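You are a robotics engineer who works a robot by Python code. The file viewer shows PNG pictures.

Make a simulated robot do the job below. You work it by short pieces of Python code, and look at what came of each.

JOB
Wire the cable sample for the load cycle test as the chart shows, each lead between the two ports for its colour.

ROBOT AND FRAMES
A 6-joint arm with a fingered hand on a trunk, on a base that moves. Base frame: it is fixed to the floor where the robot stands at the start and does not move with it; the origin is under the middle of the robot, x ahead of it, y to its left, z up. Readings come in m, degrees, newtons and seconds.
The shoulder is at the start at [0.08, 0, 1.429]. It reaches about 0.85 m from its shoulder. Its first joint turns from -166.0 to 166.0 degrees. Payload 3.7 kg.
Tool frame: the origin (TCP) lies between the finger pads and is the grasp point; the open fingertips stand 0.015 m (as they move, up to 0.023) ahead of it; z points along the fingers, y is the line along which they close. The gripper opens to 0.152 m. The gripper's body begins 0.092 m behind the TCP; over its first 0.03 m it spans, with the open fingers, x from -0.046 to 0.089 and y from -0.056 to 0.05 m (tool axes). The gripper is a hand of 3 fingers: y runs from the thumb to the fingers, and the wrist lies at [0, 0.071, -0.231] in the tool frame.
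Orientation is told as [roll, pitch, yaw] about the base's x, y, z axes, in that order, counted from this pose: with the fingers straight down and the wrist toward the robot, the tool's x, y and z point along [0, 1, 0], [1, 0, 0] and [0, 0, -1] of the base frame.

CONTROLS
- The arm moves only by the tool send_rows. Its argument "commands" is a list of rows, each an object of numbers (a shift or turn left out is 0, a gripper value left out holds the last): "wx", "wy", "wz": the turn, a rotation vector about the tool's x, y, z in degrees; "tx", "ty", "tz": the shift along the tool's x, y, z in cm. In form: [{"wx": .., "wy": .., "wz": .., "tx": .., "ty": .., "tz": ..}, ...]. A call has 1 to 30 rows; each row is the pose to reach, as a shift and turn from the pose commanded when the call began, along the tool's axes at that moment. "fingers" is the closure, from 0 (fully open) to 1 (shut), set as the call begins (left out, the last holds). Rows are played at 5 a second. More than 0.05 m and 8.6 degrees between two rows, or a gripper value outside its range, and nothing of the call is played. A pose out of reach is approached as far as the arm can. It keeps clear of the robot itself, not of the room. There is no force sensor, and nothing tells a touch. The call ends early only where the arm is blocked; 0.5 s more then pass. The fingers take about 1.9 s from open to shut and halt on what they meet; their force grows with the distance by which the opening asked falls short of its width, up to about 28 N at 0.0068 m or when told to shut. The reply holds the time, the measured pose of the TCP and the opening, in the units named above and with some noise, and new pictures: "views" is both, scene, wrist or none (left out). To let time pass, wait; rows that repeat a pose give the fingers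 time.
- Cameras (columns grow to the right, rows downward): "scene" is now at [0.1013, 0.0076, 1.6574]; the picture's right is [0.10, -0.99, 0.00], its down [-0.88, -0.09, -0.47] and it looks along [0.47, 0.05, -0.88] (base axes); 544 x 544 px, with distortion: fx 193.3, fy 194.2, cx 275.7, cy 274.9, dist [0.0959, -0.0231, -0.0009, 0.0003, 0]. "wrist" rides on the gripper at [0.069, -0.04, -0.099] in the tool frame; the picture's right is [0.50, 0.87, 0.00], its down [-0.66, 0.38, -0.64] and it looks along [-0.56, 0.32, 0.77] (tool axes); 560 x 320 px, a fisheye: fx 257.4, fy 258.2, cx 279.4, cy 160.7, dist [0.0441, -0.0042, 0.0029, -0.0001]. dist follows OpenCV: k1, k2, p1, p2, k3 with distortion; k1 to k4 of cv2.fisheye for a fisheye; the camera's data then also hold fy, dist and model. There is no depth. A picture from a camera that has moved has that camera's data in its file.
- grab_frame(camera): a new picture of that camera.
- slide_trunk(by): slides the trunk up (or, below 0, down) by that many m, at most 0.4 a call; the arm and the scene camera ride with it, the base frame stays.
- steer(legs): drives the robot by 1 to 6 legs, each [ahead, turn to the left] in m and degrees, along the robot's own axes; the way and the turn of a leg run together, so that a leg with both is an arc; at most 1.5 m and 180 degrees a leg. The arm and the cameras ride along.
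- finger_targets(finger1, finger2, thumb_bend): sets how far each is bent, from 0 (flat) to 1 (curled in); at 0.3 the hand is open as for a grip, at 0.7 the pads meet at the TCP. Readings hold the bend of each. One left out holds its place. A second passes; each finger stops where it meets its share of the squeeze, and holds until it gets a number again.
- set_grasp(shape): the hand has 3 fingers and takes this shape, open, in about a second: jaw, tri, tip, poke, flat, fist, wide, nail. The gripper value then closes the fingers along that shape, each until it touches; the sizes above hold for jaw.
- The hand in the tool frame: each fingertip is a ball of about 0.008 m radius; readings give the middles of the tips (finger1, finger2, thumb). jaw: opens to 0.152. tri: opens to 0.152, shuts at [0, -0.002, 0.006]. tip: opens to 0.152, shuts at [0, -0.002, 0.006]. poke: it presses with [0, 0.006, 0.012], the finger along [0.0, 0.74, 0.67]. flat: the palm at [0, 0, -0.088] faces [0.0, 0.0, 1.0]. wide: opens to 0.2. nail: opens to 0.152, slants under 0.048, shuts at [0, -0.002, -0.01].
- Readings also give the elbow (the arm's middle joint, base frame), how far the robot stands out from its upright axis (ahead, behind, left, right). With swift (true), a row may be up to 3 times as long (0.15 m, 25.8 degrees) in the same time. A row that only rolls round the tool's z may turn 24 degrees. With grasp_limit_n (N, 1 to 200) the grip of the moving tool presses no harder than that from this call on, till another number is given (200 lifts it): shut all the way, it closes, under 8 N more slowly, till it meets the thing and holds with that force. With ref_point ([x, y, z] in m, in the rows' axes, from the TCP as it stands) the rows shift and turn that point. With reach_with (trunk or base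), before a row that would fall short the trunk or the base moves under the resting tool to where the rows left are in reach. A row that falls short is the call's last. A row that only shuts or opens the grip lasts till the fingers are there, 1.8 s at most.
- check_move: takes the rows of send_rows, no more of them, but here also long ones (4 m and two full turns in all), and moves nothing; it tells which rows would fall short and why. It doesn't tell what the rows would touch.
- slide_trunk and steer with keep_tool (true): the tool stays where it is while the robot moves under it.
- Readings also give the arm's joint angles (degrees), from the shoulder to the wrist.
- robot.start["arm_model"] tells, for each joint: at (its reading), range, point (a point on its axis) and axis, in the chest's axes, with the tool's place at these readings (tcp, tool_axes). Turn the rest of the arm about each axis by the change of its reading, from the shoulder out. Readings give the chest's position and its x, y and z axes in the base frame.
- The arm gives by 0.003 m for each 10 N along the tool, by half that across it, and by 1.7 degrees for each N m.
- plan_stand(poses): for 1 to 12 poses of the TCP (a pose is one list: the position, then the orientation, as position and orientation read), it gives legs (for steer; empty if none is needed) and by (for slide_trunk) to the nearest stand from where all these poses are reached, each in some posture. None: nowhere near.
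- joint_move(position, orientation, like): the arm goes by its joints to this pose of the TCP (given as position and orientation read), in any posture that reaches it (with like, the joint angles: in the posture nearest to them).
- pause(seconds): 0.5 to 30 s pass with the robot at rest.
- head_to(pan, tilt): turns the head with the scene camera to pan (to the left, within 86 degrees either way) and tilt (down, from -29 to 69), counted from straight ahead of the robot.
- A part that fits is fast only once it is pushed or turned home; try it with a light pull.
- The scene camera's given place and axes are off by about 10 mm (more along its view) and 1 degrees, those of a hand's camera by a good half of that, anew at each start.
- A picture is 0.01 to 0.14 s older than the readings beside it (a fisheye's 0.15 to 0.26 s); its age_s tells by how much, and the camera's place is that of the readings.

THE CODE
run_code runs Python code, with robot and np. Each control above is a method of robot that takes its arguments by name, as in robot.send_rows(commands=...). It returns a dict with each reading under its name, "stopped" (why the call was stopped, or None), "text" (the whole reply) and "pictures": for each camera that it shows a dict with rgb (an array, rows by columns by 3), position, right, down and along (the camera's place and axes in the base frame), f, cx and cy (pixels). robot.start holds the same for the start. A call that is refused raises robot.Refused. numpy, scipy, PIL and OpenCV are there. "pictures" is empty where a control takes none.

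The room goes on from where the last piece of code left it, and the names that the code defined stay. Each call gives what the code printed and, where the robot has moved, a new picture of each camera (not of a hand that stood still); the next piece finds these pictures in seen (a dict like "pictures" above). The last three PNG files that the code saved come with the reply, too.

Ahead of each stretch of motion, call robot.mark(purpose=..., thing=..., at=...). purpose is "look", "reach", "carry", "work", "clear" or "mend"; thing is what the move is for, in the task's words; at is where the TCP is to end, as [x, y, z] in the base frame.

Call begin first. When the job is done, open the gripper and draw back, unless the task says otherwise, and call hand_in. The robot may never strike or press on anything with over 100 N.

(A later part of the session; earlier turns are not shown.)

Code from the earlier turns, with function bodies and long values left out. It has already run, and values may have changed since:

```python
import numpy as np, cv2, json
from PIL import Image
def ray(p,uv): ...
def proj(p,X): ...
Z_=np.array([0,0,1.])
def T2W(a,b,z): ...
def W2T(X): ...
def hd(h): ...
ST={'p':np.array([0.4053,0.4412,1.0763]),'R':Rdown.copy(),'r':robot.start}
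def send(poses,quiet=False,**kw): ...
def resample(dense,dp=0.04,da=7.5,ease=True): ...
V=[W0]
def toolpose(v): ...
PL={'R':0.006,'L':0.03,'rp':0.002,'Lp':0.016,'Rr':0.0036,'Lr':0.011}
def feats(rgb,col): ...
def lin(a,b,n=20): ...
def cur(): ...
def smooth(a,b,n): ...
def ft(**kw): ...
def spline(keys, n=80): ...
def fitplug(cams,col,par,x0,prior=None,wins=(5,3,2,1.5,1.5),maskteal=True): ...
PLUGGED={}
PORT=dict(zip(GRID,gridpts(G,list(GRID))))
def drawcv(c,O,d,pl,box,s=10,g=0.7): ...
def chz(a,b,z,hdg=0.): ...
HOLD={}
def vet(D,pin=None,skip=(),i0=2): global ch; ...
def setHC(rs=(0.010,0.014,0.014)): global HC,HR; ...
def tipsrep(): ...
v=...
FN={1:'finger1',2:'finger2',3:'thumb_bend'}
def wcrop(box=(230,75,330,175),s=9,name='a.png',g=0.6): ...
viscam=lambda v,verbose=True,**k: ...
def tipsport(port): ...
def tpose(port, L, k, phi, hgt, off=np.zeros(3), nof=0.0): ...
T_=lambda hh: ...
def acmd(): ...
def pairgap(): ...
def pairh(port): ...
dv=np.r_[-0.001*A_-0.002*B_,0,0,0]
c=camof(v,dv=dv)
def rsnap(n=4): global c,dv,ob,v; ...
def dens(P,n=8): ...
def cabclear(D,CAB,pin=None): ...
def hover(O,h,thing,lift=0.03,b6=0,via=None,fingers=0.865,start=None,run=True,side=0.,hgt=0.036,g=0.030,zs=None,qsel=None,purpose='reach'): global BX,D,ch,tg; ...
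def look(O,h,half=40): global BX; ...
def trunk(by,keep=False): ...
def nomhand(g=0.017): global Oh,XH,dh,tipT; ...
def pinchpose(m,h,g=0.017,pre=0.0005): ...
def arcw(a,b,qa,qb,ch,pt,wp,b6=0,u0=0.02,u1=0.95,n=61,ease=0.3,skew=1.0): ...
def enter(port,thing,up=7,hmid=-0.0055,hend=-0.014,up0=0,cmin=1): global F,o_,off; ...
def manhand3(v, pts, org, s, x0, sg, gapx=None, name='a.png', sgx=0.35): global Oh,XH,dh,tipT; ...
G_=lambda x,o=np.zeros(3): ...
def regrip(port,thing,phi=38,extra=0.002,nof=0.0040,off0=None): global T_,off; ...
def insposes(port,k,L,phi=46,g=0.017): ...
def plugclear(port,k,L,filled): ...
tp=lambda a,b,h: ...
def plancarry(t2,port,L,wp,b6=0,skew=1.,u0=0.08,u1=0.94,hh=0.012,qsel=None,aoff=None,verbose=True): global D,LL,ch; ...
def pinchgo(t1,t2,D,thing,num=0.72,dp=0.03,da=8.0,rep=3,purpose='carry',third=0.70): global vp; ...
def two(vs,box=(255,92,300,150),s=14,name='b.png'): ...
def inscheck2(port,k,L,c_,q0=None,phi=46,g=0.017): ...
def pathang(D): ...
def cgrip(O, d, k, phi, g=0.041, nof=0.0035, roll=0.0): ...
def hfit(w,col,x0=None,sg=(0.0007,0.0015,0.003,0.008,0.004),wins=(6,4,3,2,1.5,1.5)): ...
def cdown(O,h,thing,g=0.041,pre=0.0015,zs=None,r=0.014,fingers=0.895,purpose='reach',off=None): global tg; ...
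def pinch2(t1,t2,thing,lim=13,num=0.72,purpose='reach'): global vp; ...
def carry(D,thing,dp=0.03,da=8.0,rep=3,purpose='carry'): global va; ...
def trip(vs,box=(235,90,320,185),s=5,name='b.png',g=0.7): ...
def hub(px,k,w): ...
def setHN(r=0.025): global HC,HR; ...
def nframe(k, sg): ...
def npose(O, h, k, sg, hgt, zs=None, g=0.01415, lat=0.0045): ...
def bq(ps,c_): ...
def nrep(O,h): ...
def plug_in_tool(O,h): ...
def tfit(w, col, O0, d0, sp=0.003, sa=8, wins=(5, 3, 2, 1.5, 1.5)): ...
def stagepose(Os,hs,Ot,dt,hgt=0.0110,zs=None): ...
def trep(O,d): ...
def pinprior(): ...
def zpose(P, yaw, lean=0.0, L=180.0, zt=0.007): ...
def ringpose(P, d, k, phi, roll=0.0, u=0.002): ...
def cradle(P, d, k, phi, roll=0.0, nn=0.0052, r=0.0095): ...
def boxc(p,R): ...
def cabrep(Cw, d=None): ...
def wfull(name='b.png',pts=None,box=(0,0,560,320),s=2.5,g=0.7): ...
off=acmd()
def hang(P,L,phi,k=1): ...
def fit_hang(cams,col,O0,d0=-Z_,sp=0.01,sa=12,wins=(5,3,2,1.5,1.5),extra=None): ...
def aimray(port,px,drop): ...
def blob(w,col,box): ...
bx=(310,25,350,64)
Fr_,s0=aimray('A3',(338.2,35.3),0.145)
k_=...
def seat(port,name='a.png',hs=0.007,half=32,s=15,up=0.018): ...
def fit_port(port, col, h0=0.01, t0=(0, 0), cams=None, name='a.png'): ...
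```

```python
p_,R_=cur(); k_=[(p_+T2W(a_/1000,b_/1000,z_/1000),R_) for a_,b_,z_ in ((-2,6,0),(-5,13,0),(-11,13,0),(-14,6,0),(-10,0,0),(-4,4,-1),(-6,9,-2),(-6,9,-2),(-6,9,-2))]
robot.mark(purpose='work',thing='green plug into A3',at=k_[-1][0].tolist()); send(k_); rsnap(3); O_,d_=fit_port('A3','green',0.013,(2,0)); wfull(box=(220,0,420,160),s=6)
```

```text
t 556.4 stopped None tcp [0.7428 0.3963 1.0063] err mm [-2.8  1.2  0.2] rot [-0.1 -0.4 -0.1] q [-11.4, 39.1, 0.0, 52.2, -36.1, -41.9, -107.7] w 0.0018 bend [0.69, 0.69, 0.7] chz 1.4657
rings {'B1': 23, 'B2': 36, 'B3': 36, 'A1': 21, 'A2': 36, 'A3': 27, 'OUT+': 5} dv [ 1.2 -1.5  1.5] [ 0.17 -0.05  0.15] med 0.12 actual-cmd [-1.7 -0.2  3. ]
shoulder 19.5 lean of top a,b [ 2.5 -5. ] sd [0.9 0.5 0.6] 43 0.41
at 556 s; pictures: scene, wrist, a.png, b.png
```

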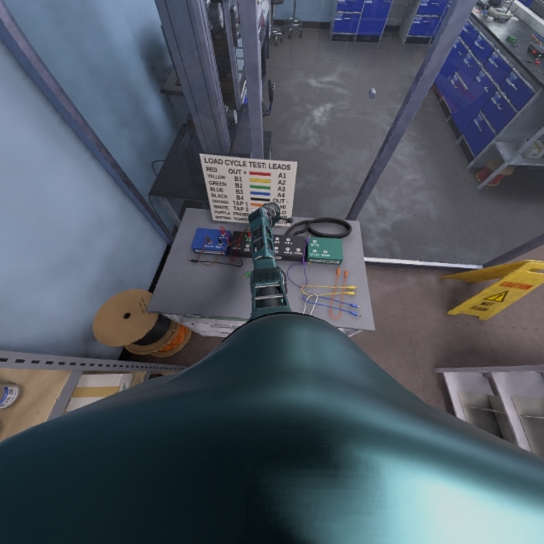

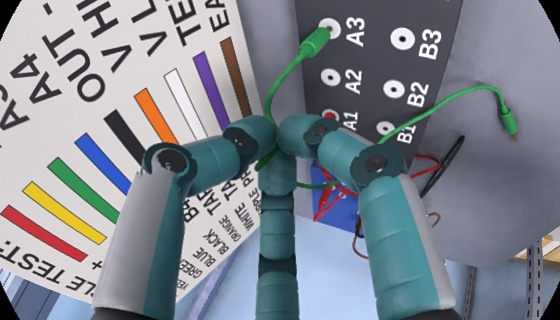

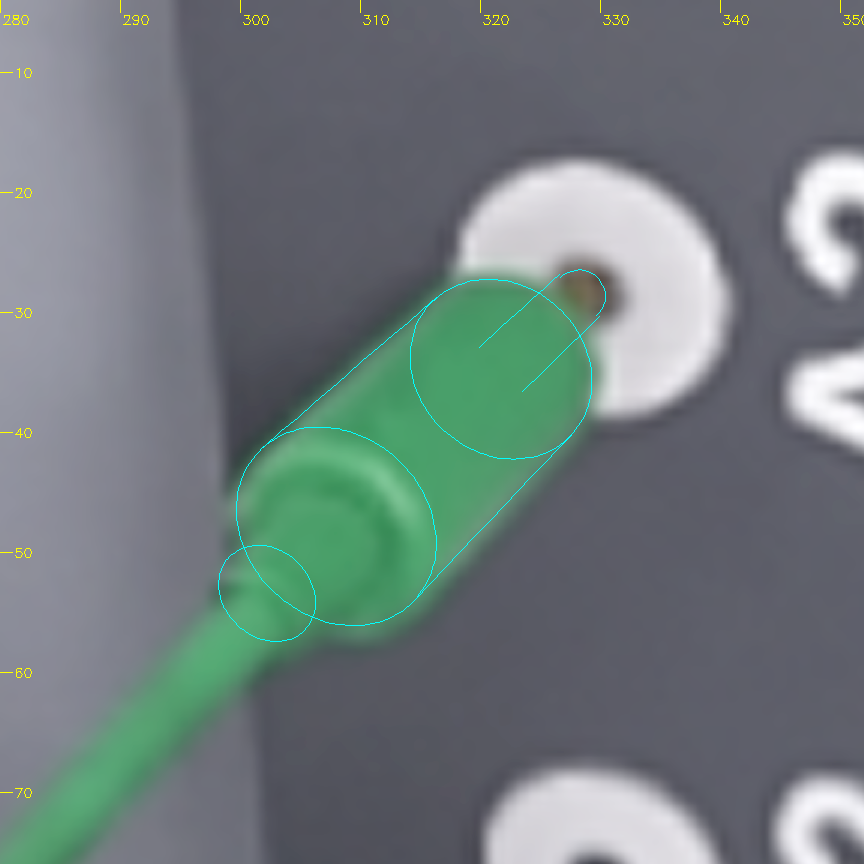

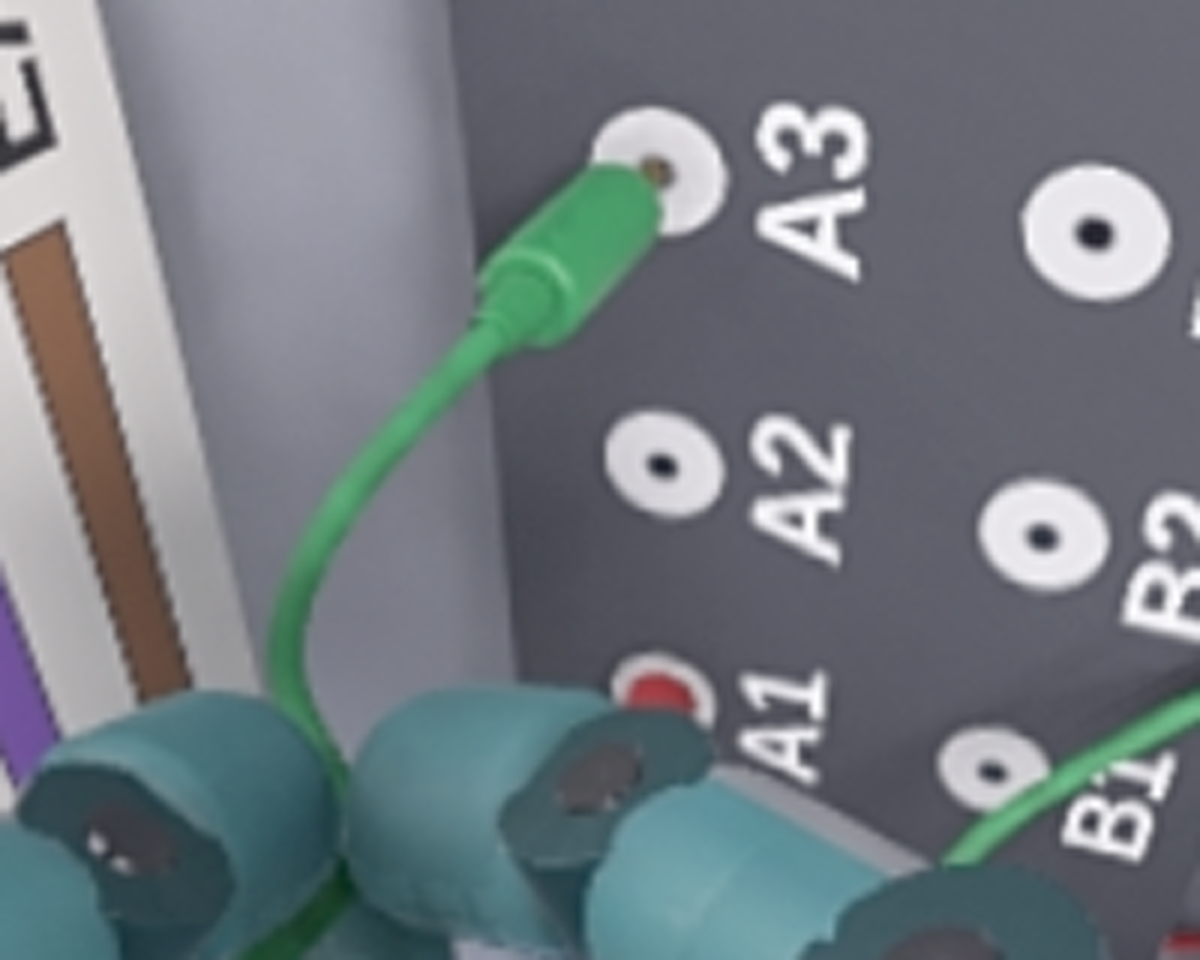

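```python
tg=Fr_(0.006); tg=(tg[0]+0.0023*Z_,tg[1]); robot.mark(purpose='mend',thing='green plug',at=tg[0].tolist())
send(smooth(cur(),tg,5)+[tg]*7); rsnap(3); print(v['nf'],proj(c,PORT['A3']),proj(c,PORT['A3']+0.0033*Z_)); wcrop((315,8,375,68),16,'b.png',0.6)
```

```text
t 558.9 stopped None tcp [0.7461 0.3818 1.0289] err mm [-2.9  0.7 -1.1] rot [-0.1 -0.4 -0.1] q [-9.7, 38.8, 0.0, 57.7, -31.5, -45.2, -113.9] w 0.0018 bend [0.69, 0.69, 0.7] chz 1.4657
rings {'B1': 25, 'B2': 36, 'B3': 36, 'A1': 24, 'A2': 36, 'A3': 28, 'OUT+': 10} dv [ 1.1 -0.9  0.6] [ 0.19 -0.04  0.19] med 0.1 actual-cmd [-2.3 -1.2  1.6]
(6, 3) [[338.844   34.1466]] [[337.9808  35.563 ]]
at 559 s; pictures: scene, wrist, b.png
```

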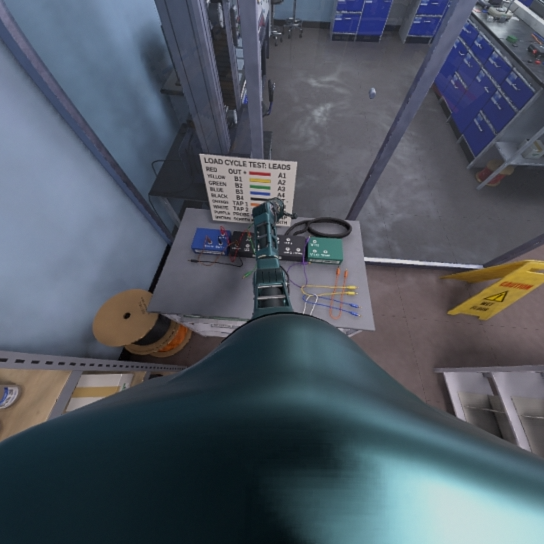

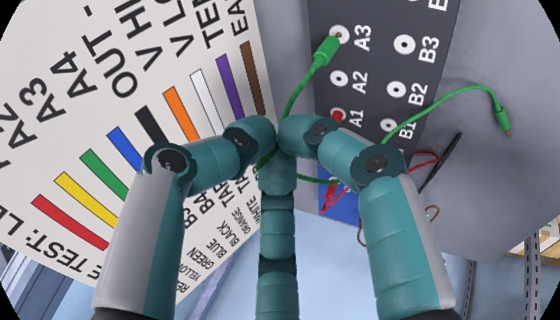

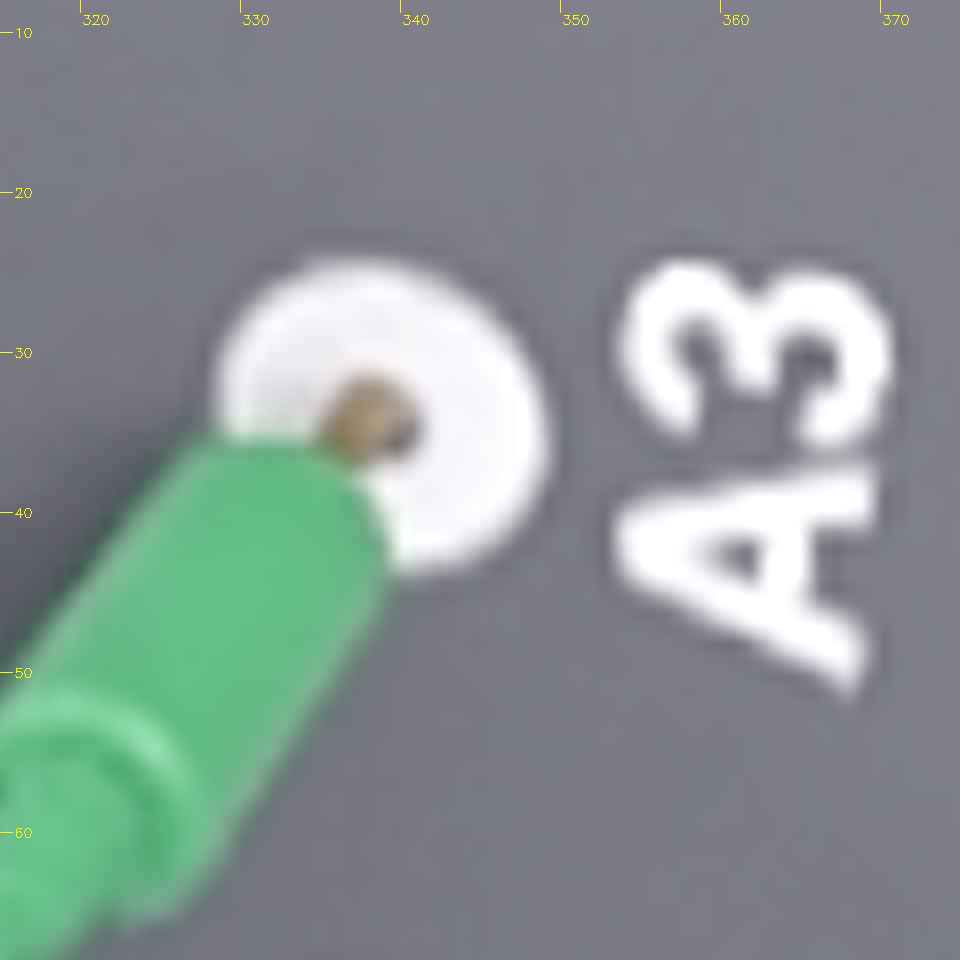

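```python
p,R=toolpose(v); p=p+dv[:3]; Pp=p+0.007*R[:,2]; r_=ray(c,np.array([[332.,41.]]))[0]; r_/=np.linalg.norm(r_)
for t in (0.222,0.232):
    O_,d_,inf=fit_hang([c],'green',c['position']+t*r_,d0=T2W(-0.1,-0.1,-1.),sp=0.002); print('tip rel port',(W2T(O_+0.018*d_-PORT['A3'])*1000).round(1),'below pinch',W2T(O_+0.018*d_-Pp).round(4))
Image.fromarray(drawcv(c,O_,d_,PL,np.array([300,15,360,75]),15)).save('a.png'); wfull(box=(220,0,420,160),s=6)
```

```text
hang fit O [0.7547 0.3794 0.9083] tilt [-2.3  0.9] sd [0.6 0.4 1.2 0.5 0.6] 43 0.4
tip rel port [-3.7 -8.8 17.3] below pinch [ 0.0042 -0.0015 -0.135 ]
hang fit O [0.7565 0.3828 0.9018] tilt [-3.3 -0.6] sd [0.7 0.5 1.4 0.5 0.7] 45 0.5
tip rel port [-2.2 -5.9 10.8] below pinch [ 0.0057  0.0014 -0.1415]
at 559 s; pictures: a.png, b.png
```

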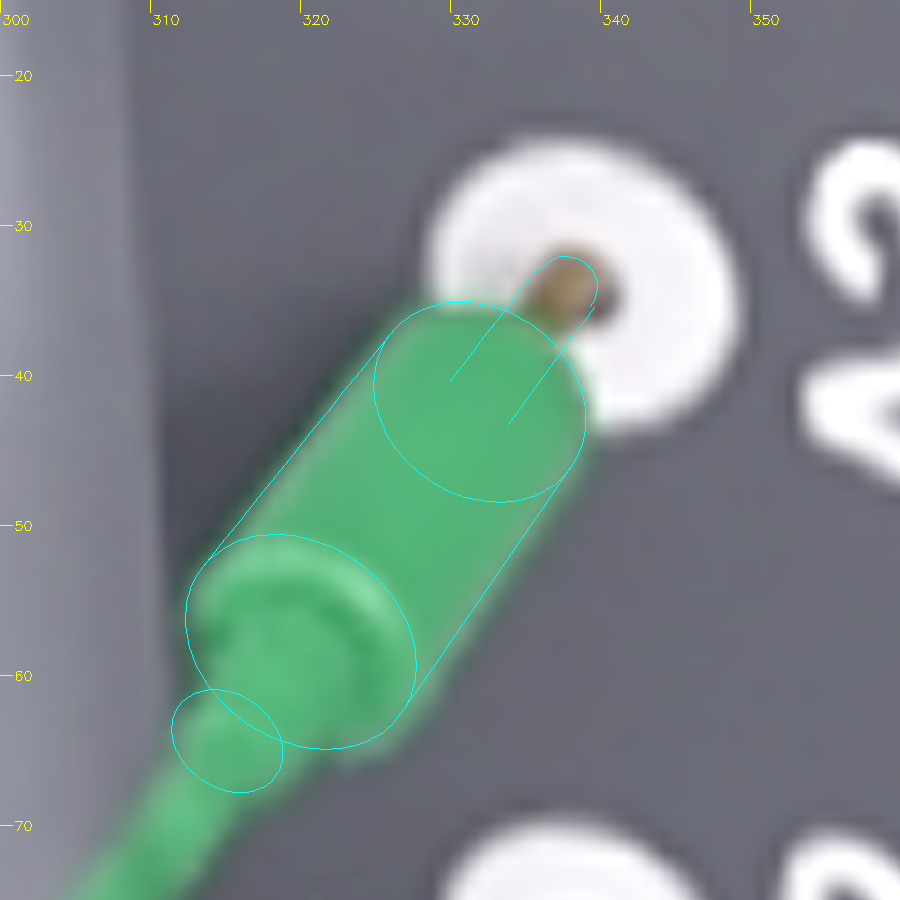

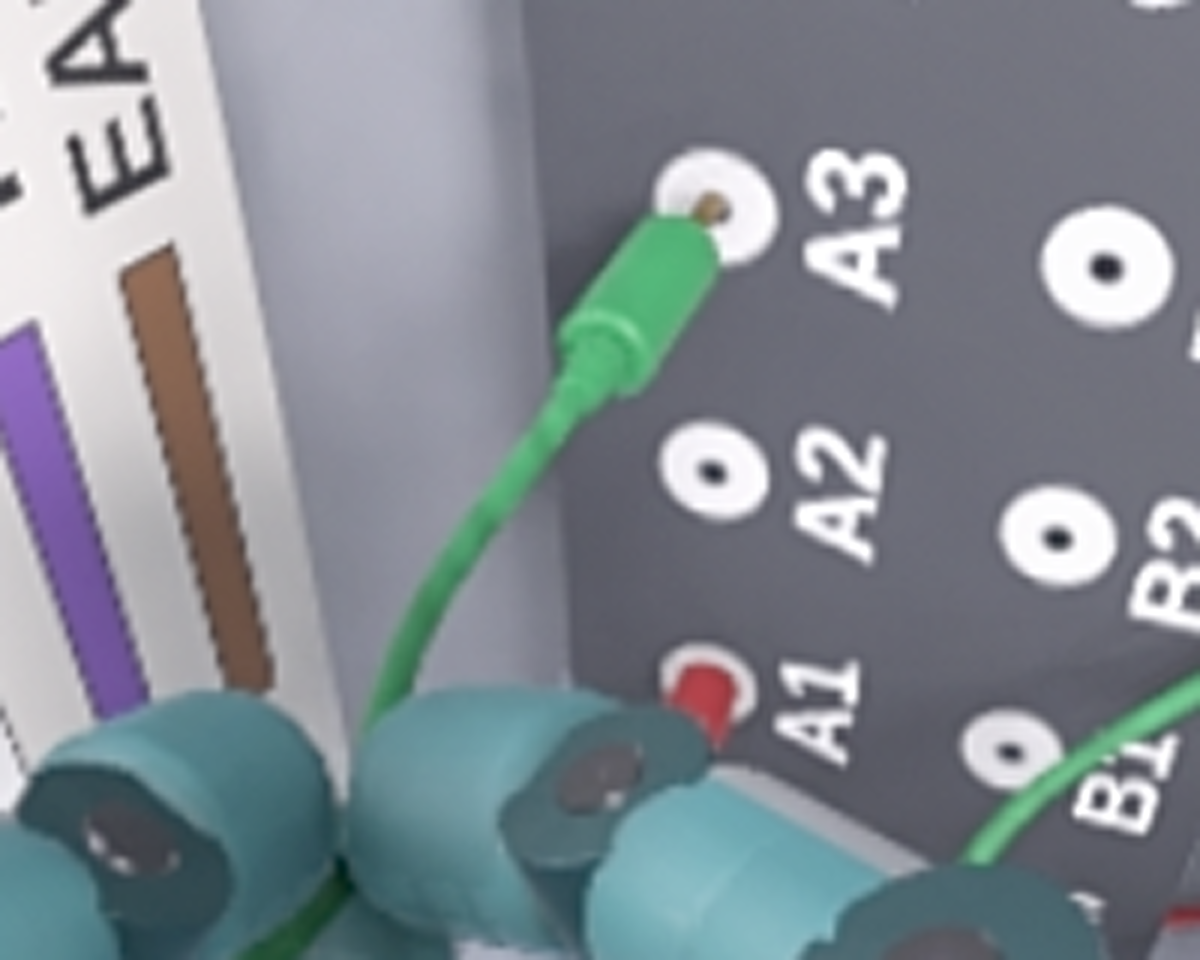

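```python
def aimray(port,px,drop,zt=0.0028):
    p,R=toolpose(v); p=p+dv[:3]; Pp=p+0.007*R[:,2]; r_=ray(c,np.array([px],float))[0]; r_/=np.linalg.norm(r_)
    X=c['position']+r_*((Pp[2]-drop-c['position'][2])/r_[2]); T=PORT[port]+zt*Z_; e=T-X; s0=e@r_; pc,Rc=v['cmd']
    print('ball rel port',(W2T(X-PORT[port])*1000).round(1),'off the line',(W2T(e-s0*r_)*1000).round(1),'ray',W2T(r_).round(2),'s0',round(s0*1000,1))
    return (lambda s,dz=0.:(pc+e-s*r_-dz*Z_,Rc)),s0
Fr_,s0=aimray('A3',(338.2,33.7),0.136)
k_=[Fr_(s) for s in (s0-0.0005,s0-0.002,0.0095,0.0075,0.0055,0.004,0.0025,0.001,-0.0005,-0.002,-0.004,-0.006)]+[Fr_(-0.006,dz) for dz in (0.003,0.006,0.009,0.009,0.009)]
robot.mark(purpose='carry',thing='green plug',at=k_[-1][0].tolist()); send(k_); rsnap(3); O_,d_=fit_port('A3','green',0.010,(0,0)); wfull(box=(220,0,420,160),s=6)
```

```text
ball rel port [-3.4 -8.1 16.4] off the line [-0.1  1.4  0.6] ray [ 0.22  0.42 -0.88] s0 16.1
t 562.4 stopped None tcp [0.7505 0.391  1.0024] err mm [-3.3 -0.7  0.3] rot [-0.1 -0.4 -0.1] q [-10.8, 41.2, 0.0, 47.2, -37.5, -39.2, -105.8] w 0.0018 bend [0.69, 0.69, 0.7] chz 1.4657
rings {'B1': 24, 'B2': 36, 'B3': 36, 'A1': 19, 'A2': 36, 'A3': 28, 'OUT+': 15} dv [-0.   1.1  1. ] [0.22 0.   0.26] med 0.12 actual-cmd [-2.1 -0.2  3.2]
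shoulder 19.0 lean of top a,b [4.5 1.4] sd [0.8 0.5 0.7] 45 0.48
at 562 s; pictures: scene, wrist, a.png, b.png
```

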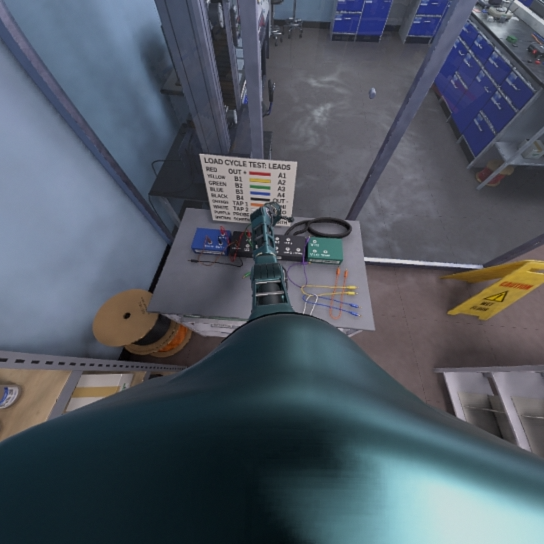

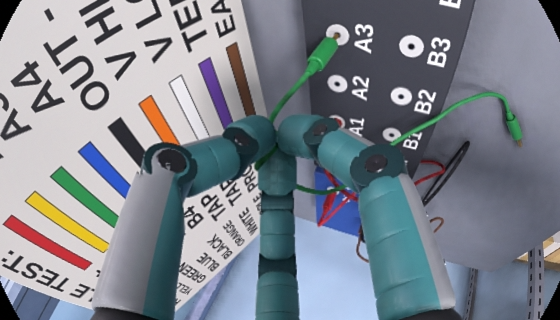

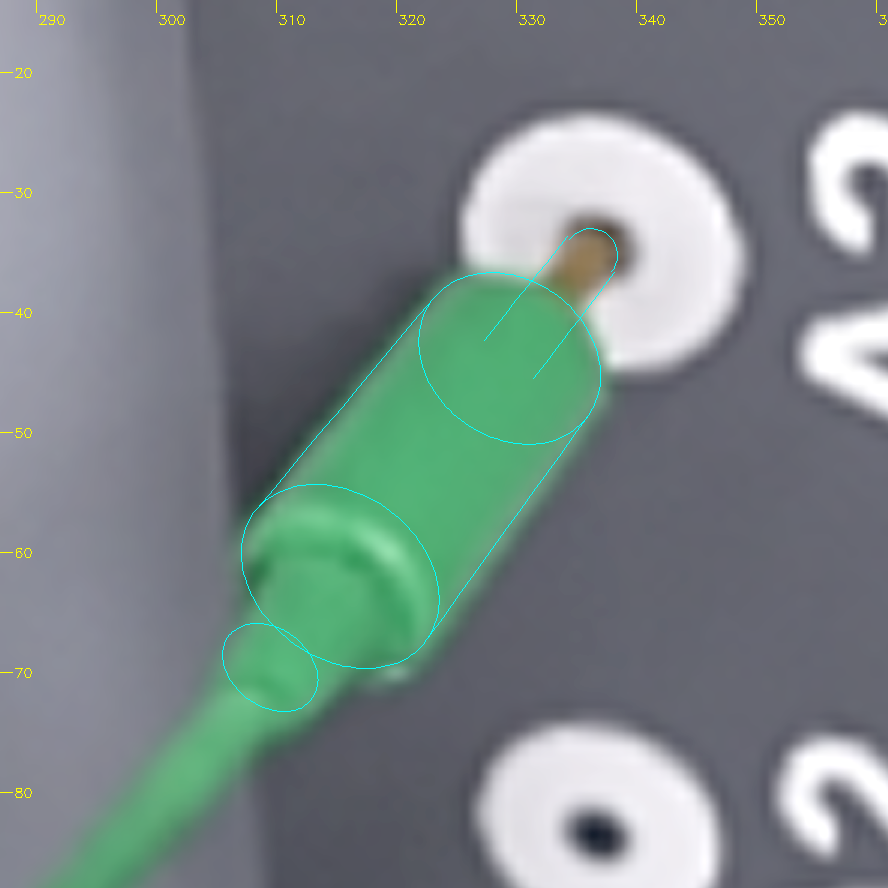

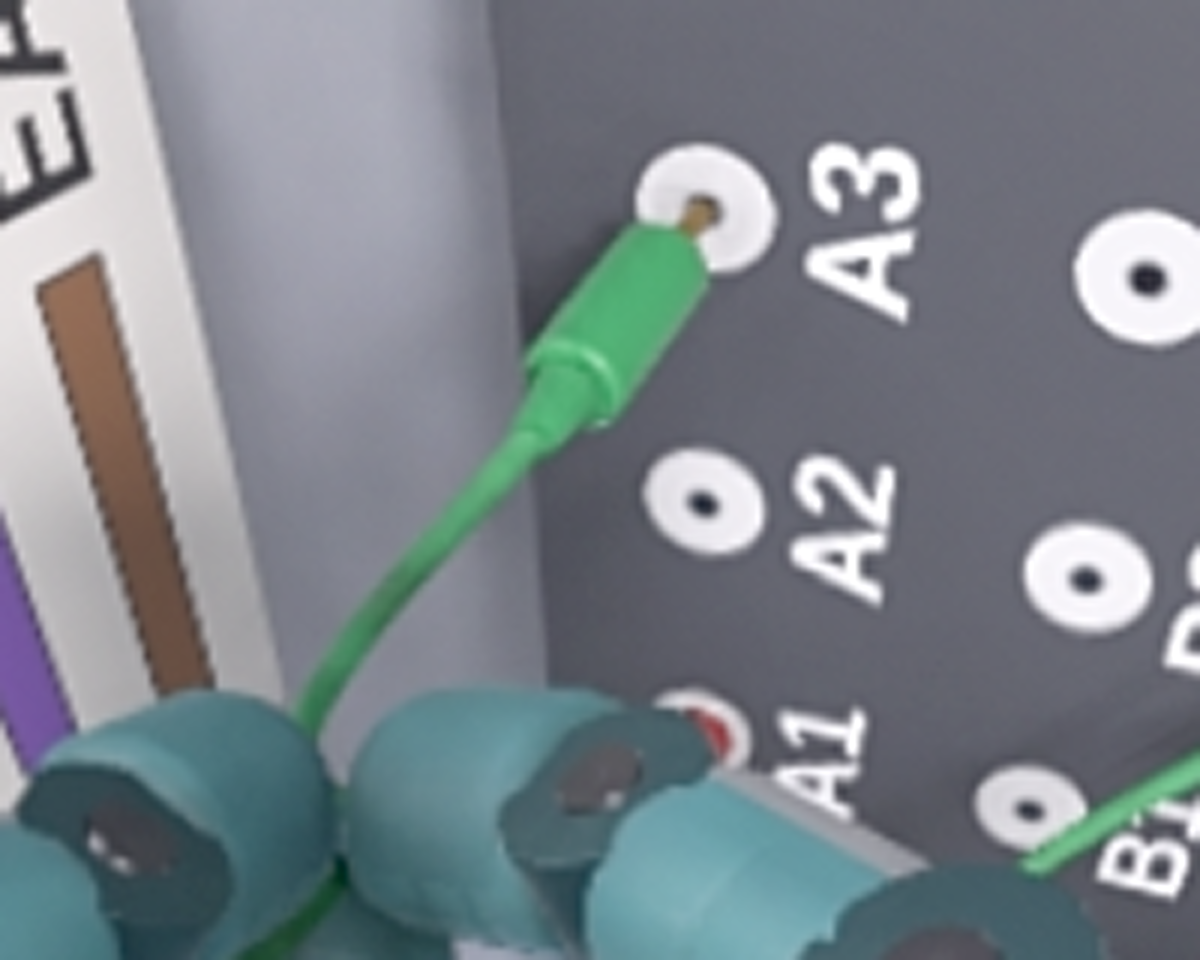

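```python
p_,R_=cur(); tg=(p_+T2W(-0.035,0.0,-0.003),R_); robot.mark(purpose='work',thing='green plug into A3',at=tg[0].tolist())
send(smooth(cur(),tg,5)+[tg]*3); rsnap(3); O_,d_=fit_port('A3','green',0.017,(0,0)); wfull(box=(200,0,420,160),s=6)
```

```text
t 564.1 stopped None tcp [0.7153 0.3912 0.999 ] err mm [-3.5 -0.5 -0.1] rot [-0.1 -0.4 -0.1] q [-11.6, 32.8, 0.0, 62.4, -33.9, -45.1, -110.7] w 0.0017 bend [0.69, 0.69, 0.7] chz 1.4657
rings {'B1': 17, 'B2': 36, 'B3': 36, 'A1': 7, 'A2': 36, 'A3': 28, 'OUT-': 12, 'OUT+': 9} dv [ 0.  -1.5  0.4] [0.18 0.02 0.23] med 0.12 actual-cmd [-1.7 -1.6  2.2]
shoulder 18.1 lean of top a,b [2.8 2.1] sd [0.6 0.6 0.6] 49 0.4
at 564 s; pictures: scene, wrist, a.png, b.png
```

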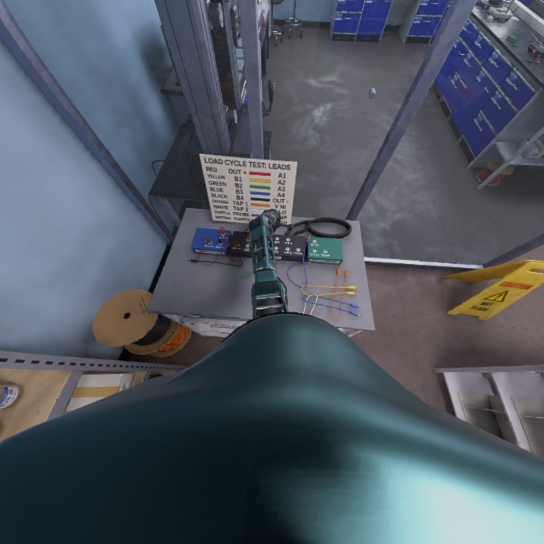

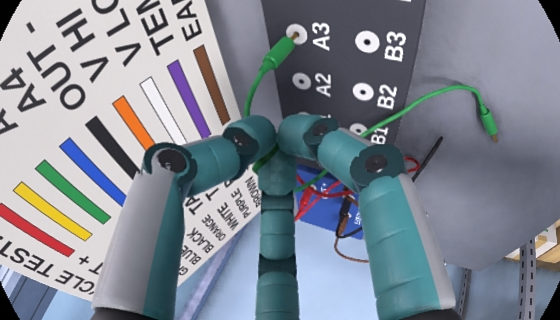

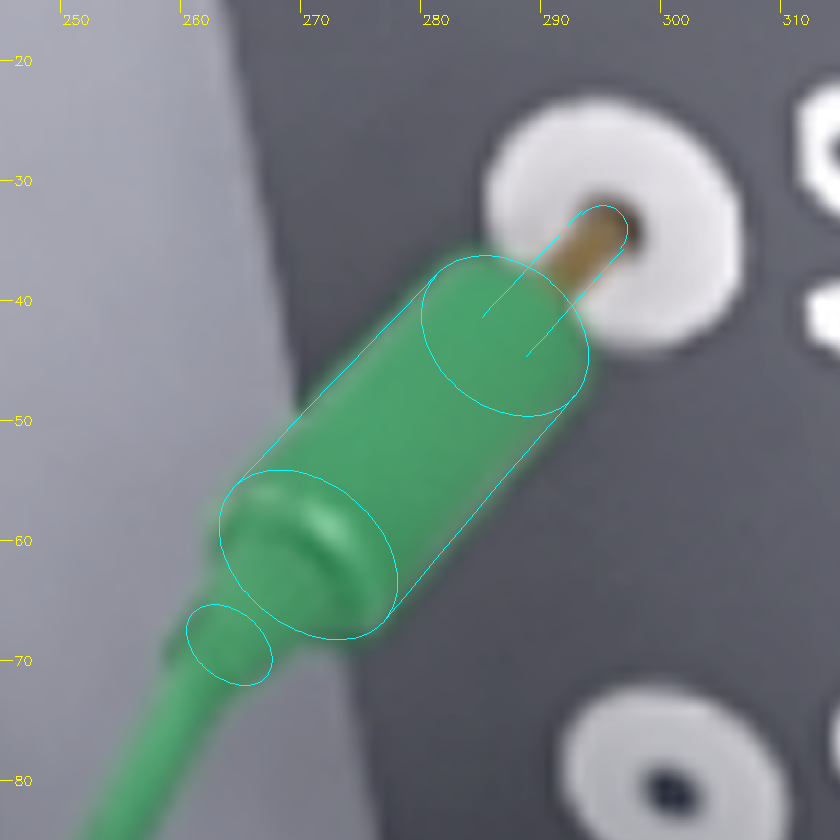

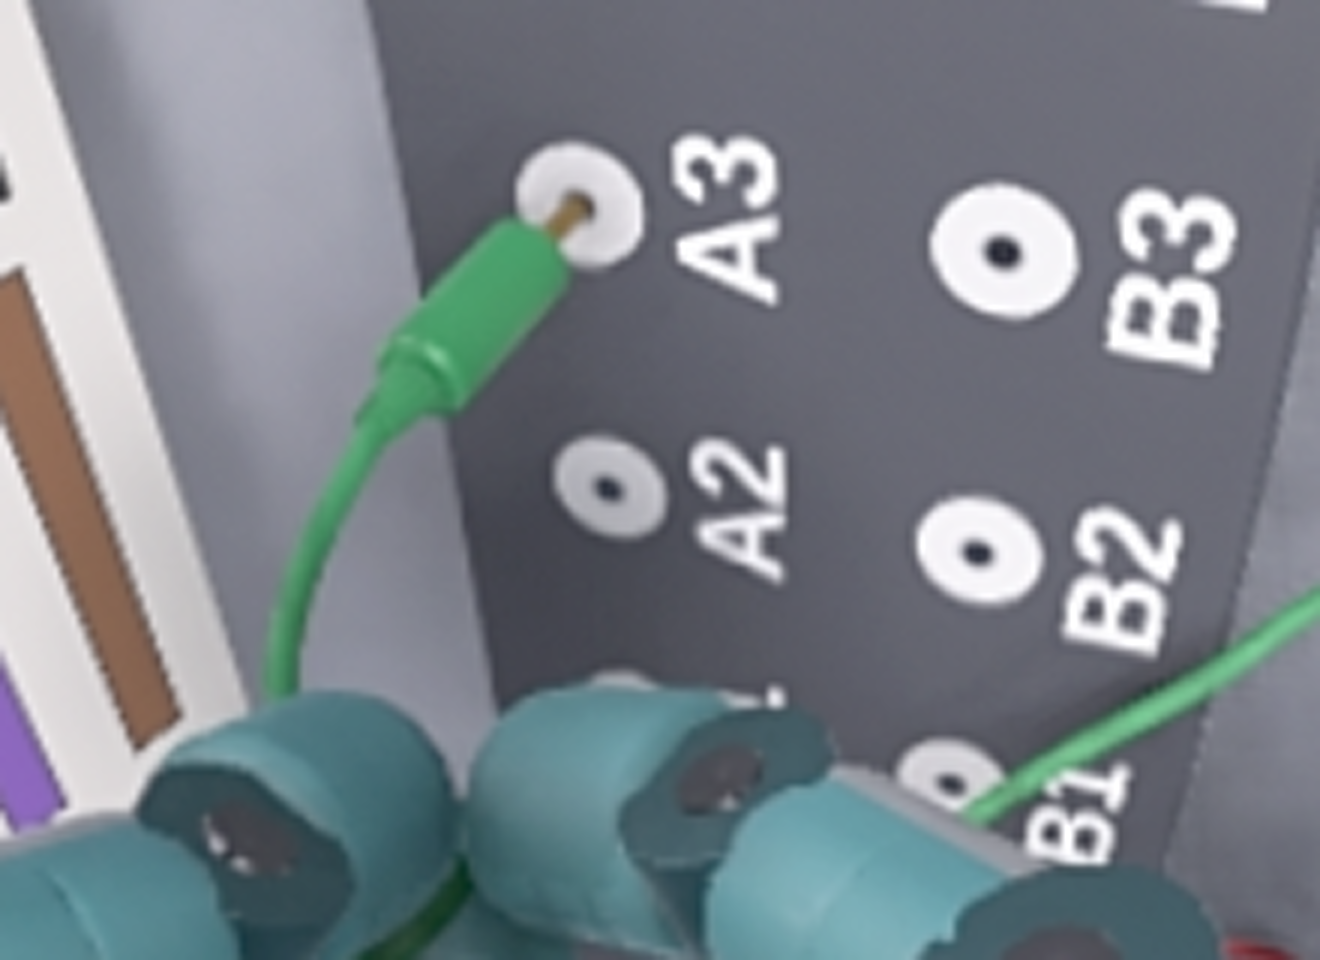

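```python
LL=205; K_=1; HOLD.update(k=1,phi=38)
for cz in (1.4657,1.41,1.38): print(cz,[bq(tpose('A3',LL,1,38,hh,nof=0.004),chz(0.015,0.291,cz)) for hh in (0.06,0.0285)])
p_,R_=cur(); robot.mark(purpose='reach',thing='top of green plug',at=(PORT['A3']+0.06*Z_).tolist())
send([(p_-0.002*Z_,R_),(p_-0.005*Z_,R_)],fingers=0.855); trunk(-0.05); rsnap(3); O_,d_=fit_port('A3','green',0.017,(0,0)); wfull()
```

```text
1.4657 [(22, [24, -20, -49]), None]
1.41 [(51, [53, -29, -95]), (39, [41, -23, -79])]
1.38 [(59, [61, -35, -104]), (50, [52, -29, -95])]
t 565.0 stopped None tcp [0.7168 0.3928 0.9945] err mm [-1.9  1.1  0.4] rot [-0.1 -0.4 -0.1] q [-11.7, 32.8, 0.0, 61.2, -34.7, -44.2, -109.7] w 0.0215 bend [0.64, 0.64, 0.65] chz 1.4657
t 566.1 stopped None tcp [0.7154 0.3937 0.9446] err mm [-3.3  2.   1.3] rot [-0.1 -0.4 -0.1] q [-11.7, 32.8, 0.0, 61.2, -34.7, -44.2, -109.6] w 0.0227 bend [0.64, 0.64, 0.64] chz 1.4149
rings {'SCREEN': 14, 'B1': 28, 'B3': 36, 'B4': 16, 'A1': 24, 'A2': 36, 'A3': 31, 'A4': 13, 'OUT-': 9, 'EARTH': 9, 'OUT+': 13} dv [ 1.8 -1.5 -0.7] [0.27 0.09 0.2 ] med 0.14 actual-cmd [-1.7 -0.5  2.3]
shoulder 17.4 lean of top a,b [-3.5 -0.7] sd [0.5 0.6 0.7] 47 0.4
at 566 s; pictures: scene, wrist, a.png, b.png
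```

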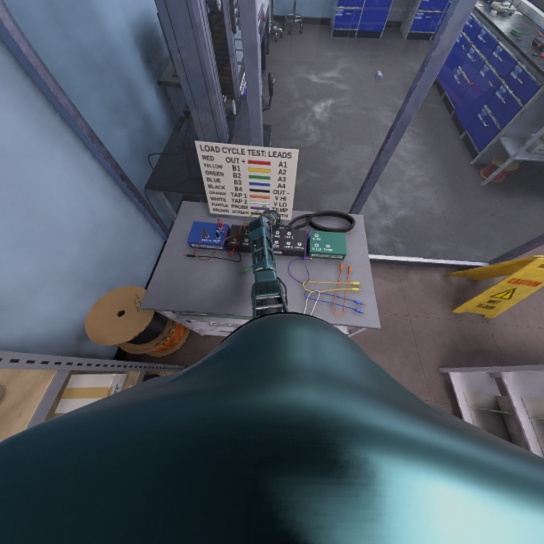

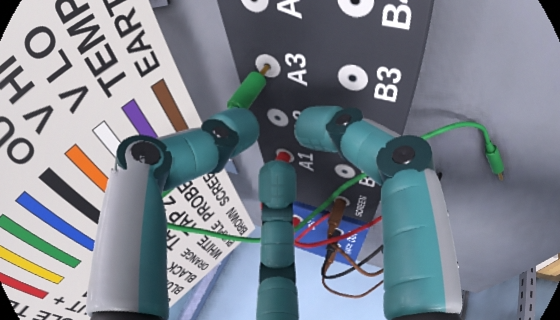

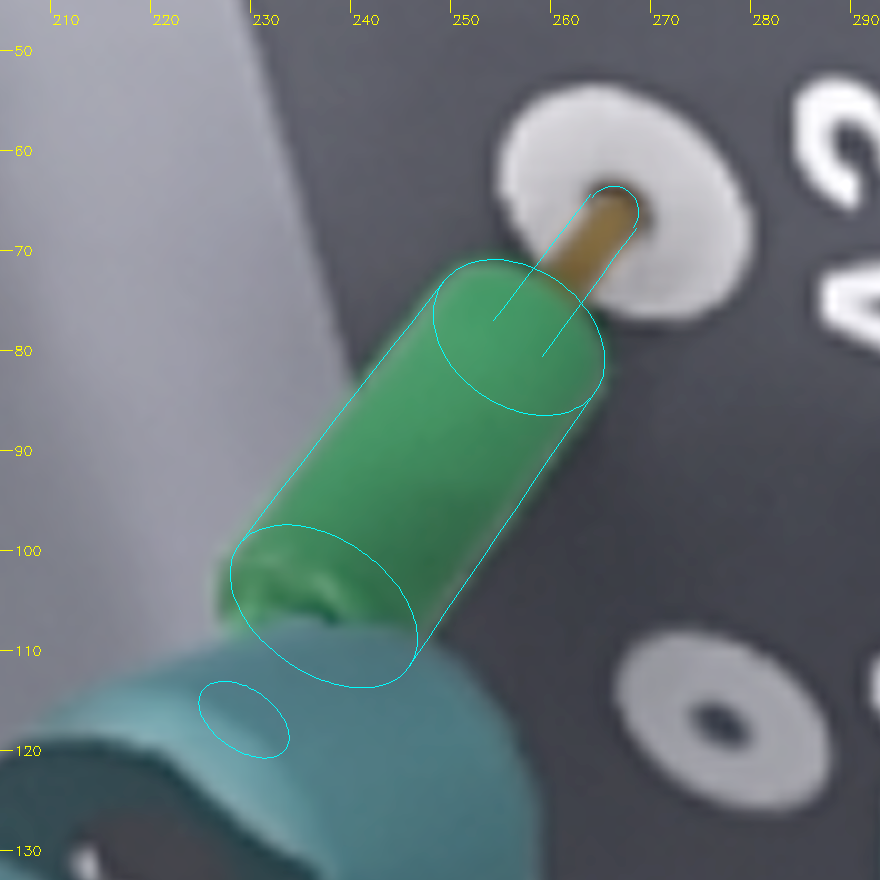

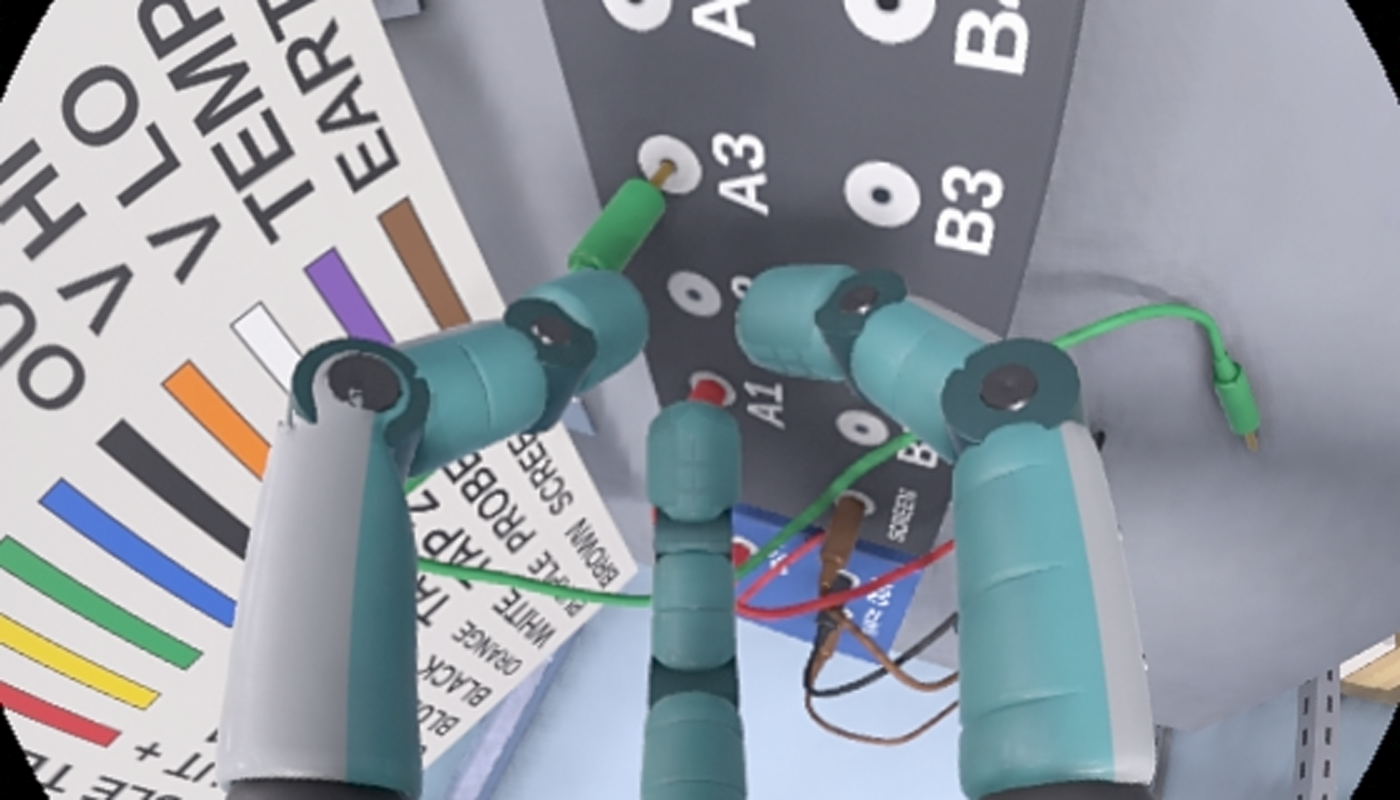

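```python
def totop(port,thing,hh=0.054,o=np.zeros(3),phi=38,nof=0.004,fingers=0.865):
    global T_,off
    off=acmd(); off[2]=0.0012
    T_=lambda h_,o_=np.zeros(3):tpose(port,LL,K_,phi,h_,off+o_,nof=nof)
    setHC((0.018,0.018,0.018)); tg=T_(hh,-o); mid=T_(hh+0.003,-o-0.014*hd(LL)); far=(cur()[0]-tg[0])@hd(LL)>0.02
    D=spline([cur(),mid,tg]) if far else lin(cur(),tg); m_,c_=vet(D+[T_(0.036)],i0=0)
    if m_<1: return False
    robot.mark(purpose='reach',thing='top of '+thing,at=tg[0].tolist()); send(resample(D,dp=0.012,da=5)+[tg]*2,fingers=fingers); rsnap(3); tipsport(port)
    e=acmd()-off; e[2]=0; print('offset error',(W2T(e)*1000).round(1)); off=off+e; return True
totop('A3','green plug',o=T2W(-0.0015,0,0)); O_,d_=fit_port('A3','green',0.0175,(-2,0))
```

```text
q end [ -9.  37.   0.  40. -59. -23. -78.] margin 38.0 min|q6| 23.0 {'table': (61, 0, 80), 'box': (8, 0, 80), 'chart': (43, 14, 80), 'plugs': (58, 8, 80)}
t 567.7 stopped None tcp [0.7432 0.3843 0.9306] err mm [-3.6  0.4  2.4] rot [ 0.2 -0.3  0.1] q [-9.2, 33.4, 0.0, 51.0, -46.9, -27.8, -91.6] w 0.0204 bend [0.65, 0.65, 0.64] chz 1.4149
rings {'SCREEN': 19, 'B1': 16, 'B3': 36, 'B4': 36, 'A1': 26, 'A3': 34, 'A4': 25, 'OUT-': 7, 'EARTH': 3, 'OUT+': 21} dv [ 0.9 -1.2 -0.3] [ 0.29 -0.05  0.33] med 0.18 actual-cmd [-3.4 -0.1  2.8]
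tip centres rel port [[-23.5, -9.8, 41.9], [-10.6, 14.2, 59.9], [2.6, -14.8, 59.8]] pair mid [-4.  -0.3 59.8]
offset error [-1.7  0.4  0. ]
shoulder 17.4 lean of top a,b [-5.2 -5.4] sd [0.5 0.6 1. ] 36 0.52
at 568 s; pictures: scene, wrist, a.png
```

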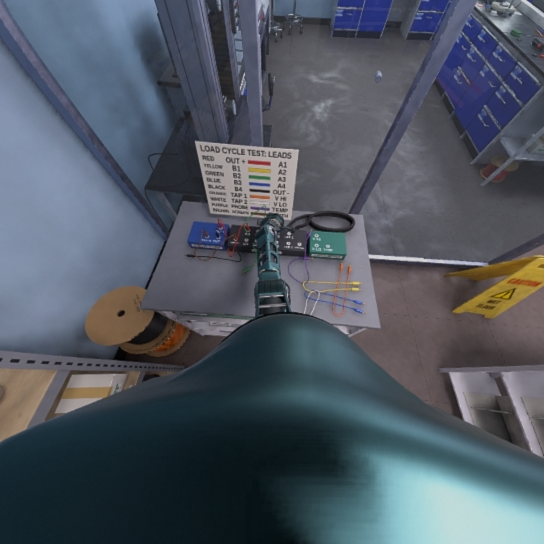

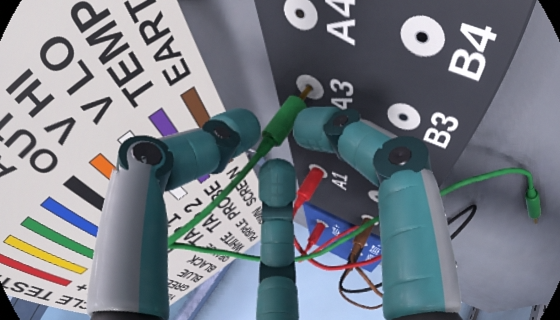

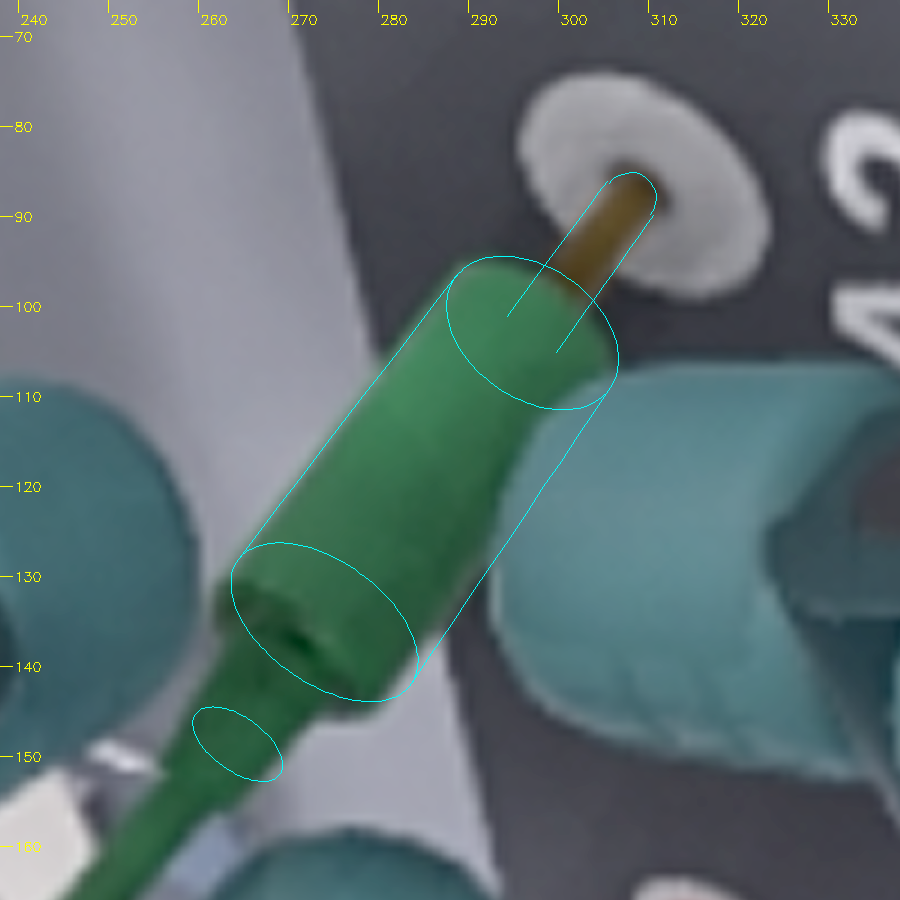

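```python
cP=viscam(V[-2],False)[0]
def par(x):
    d=T2W(-np.tan(np.radians(x[1]*1000)),-np.tan(np.radians(x[2]*1000)),-1.); d/=np.linalg.norm(d); pl=dict(PL); pl['L']=x[5]; pl['R']=x[6]; return PORT['A3']+np.r_[x[3:5],0]-x[0]*d,d,pl
x0=np.array([0.0174,-0.002,0,0,0,0.0295,0.0062]); x,inf=fitplug([c,cP],'green',par,x0,prior=lambda x:(x-x0)/[0.006,0.012,0.012,0.0004,0.0004,0.002,0.0003],wins=(4,3,2,1.5,1.5)); print((x*1000).round(2),(inf['sd']*1000).round(2),inf['rms'])
O_,d_,pl=par(x); o=O_-0.036*d_-PORT['A3']; o[2]=0; print(W2T(o)*1000)
def press2(port,thing,col,h0=0.054,o=np.zeros(3),hp=0.0285,close=True):
    robot.mark(purpose='work',thing='press '+thing+' home',at=T_(hp)[0].tolist())
    if close:
        send([T_(h0,-o)]*2,quiet=True); ft(**{FN[j]:0.705 for j in (1,2,3) if j!=K_}); tipsrep(); t_=np.array(ST['r']['fingertips']); rr=[np.hypot(*t_[j-1,:2]) for j in (1,2,3) if j!=K_]
        if pairgap()<0.0162 or abs(rr[0]-rr[1])>0.006: print('pinch not as expected'); rsnap(3); wcrop(); return False
    hs=np.arange(h0-0.004,hp+0.001,-0.004); send([T_(x_,-o*max(0,1-(i+1)/3)) for i,x_ in enumerate(hs)]+[T_(hp)]*4); tipsrep(); rsnap(3); tipsport(port); hh=pairh(port)
    if not 0.0345<hh<0.0395: print('height not as at home',hh); wcrop(); return False
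    robot.mark(purpose='work',thing='light pull on '+thing,at=T_(0.0415)[0].tolist())
    send([T_(0.036),T_(hh+0.004),T_(hh+0.004),T_(hh+0.004)]); tipsrep(); rsnap(3); tipsport(port); rose=pairh(port)-hh; print('rose by',round(rose*1000,1)); seat(port,hs=0.0015,half=45,s=10)
    if rose<0.0035: PLUGGED[port]=col
    return True
if np.linalg.norm(o)<0.005: print(press2('A3','green plug','green',o=0.7*o))
```

```text
[16.62 -2.99 -1.13  0.84  0.11 26.59  6.26] [0.41 0.5  0.75 0.32 0.18 0.5  0.05] 0.4524650545425601
[-2.053  -0.5409  0.    ]
t 569.5 stopped None tcp [0.7452 0.3838 0.9296] err mm [-3.4  0.7  1.4] rot [ 0.2 -0.3  0.1] q [-9.1, 33.9, 0.0, 50.0, -47.4, -27.3, -91.0] w 0.0089 bend [0.65, 0.7, 0.7] chz 1.4149
tips r,z [(0.0182, 0.0062), (0.0071, 0.006), (0.0084, 0.0064)]
tips [[16.1, 8.5, 6.2], [-6.3, 3.2, 6.0], [-0.2, -8.4, 6.4]] gap 13.1
pinch not as expected
rings {'SCREEN': 16, 'B1': 14, 'B3': 36, 'B4': 36, 'A1': 24, 'A3': 34, 'A4': 26, 'OUT-': 7, 'OUT+': 23} dv [ 0.6 -1.  -0.2] [0.31 0.02 0.2 ] med 0.15 actual-cmd [-2.6 -0.4  3.3]
False
at 570 s; pictures: scene, wrist, a.png
```

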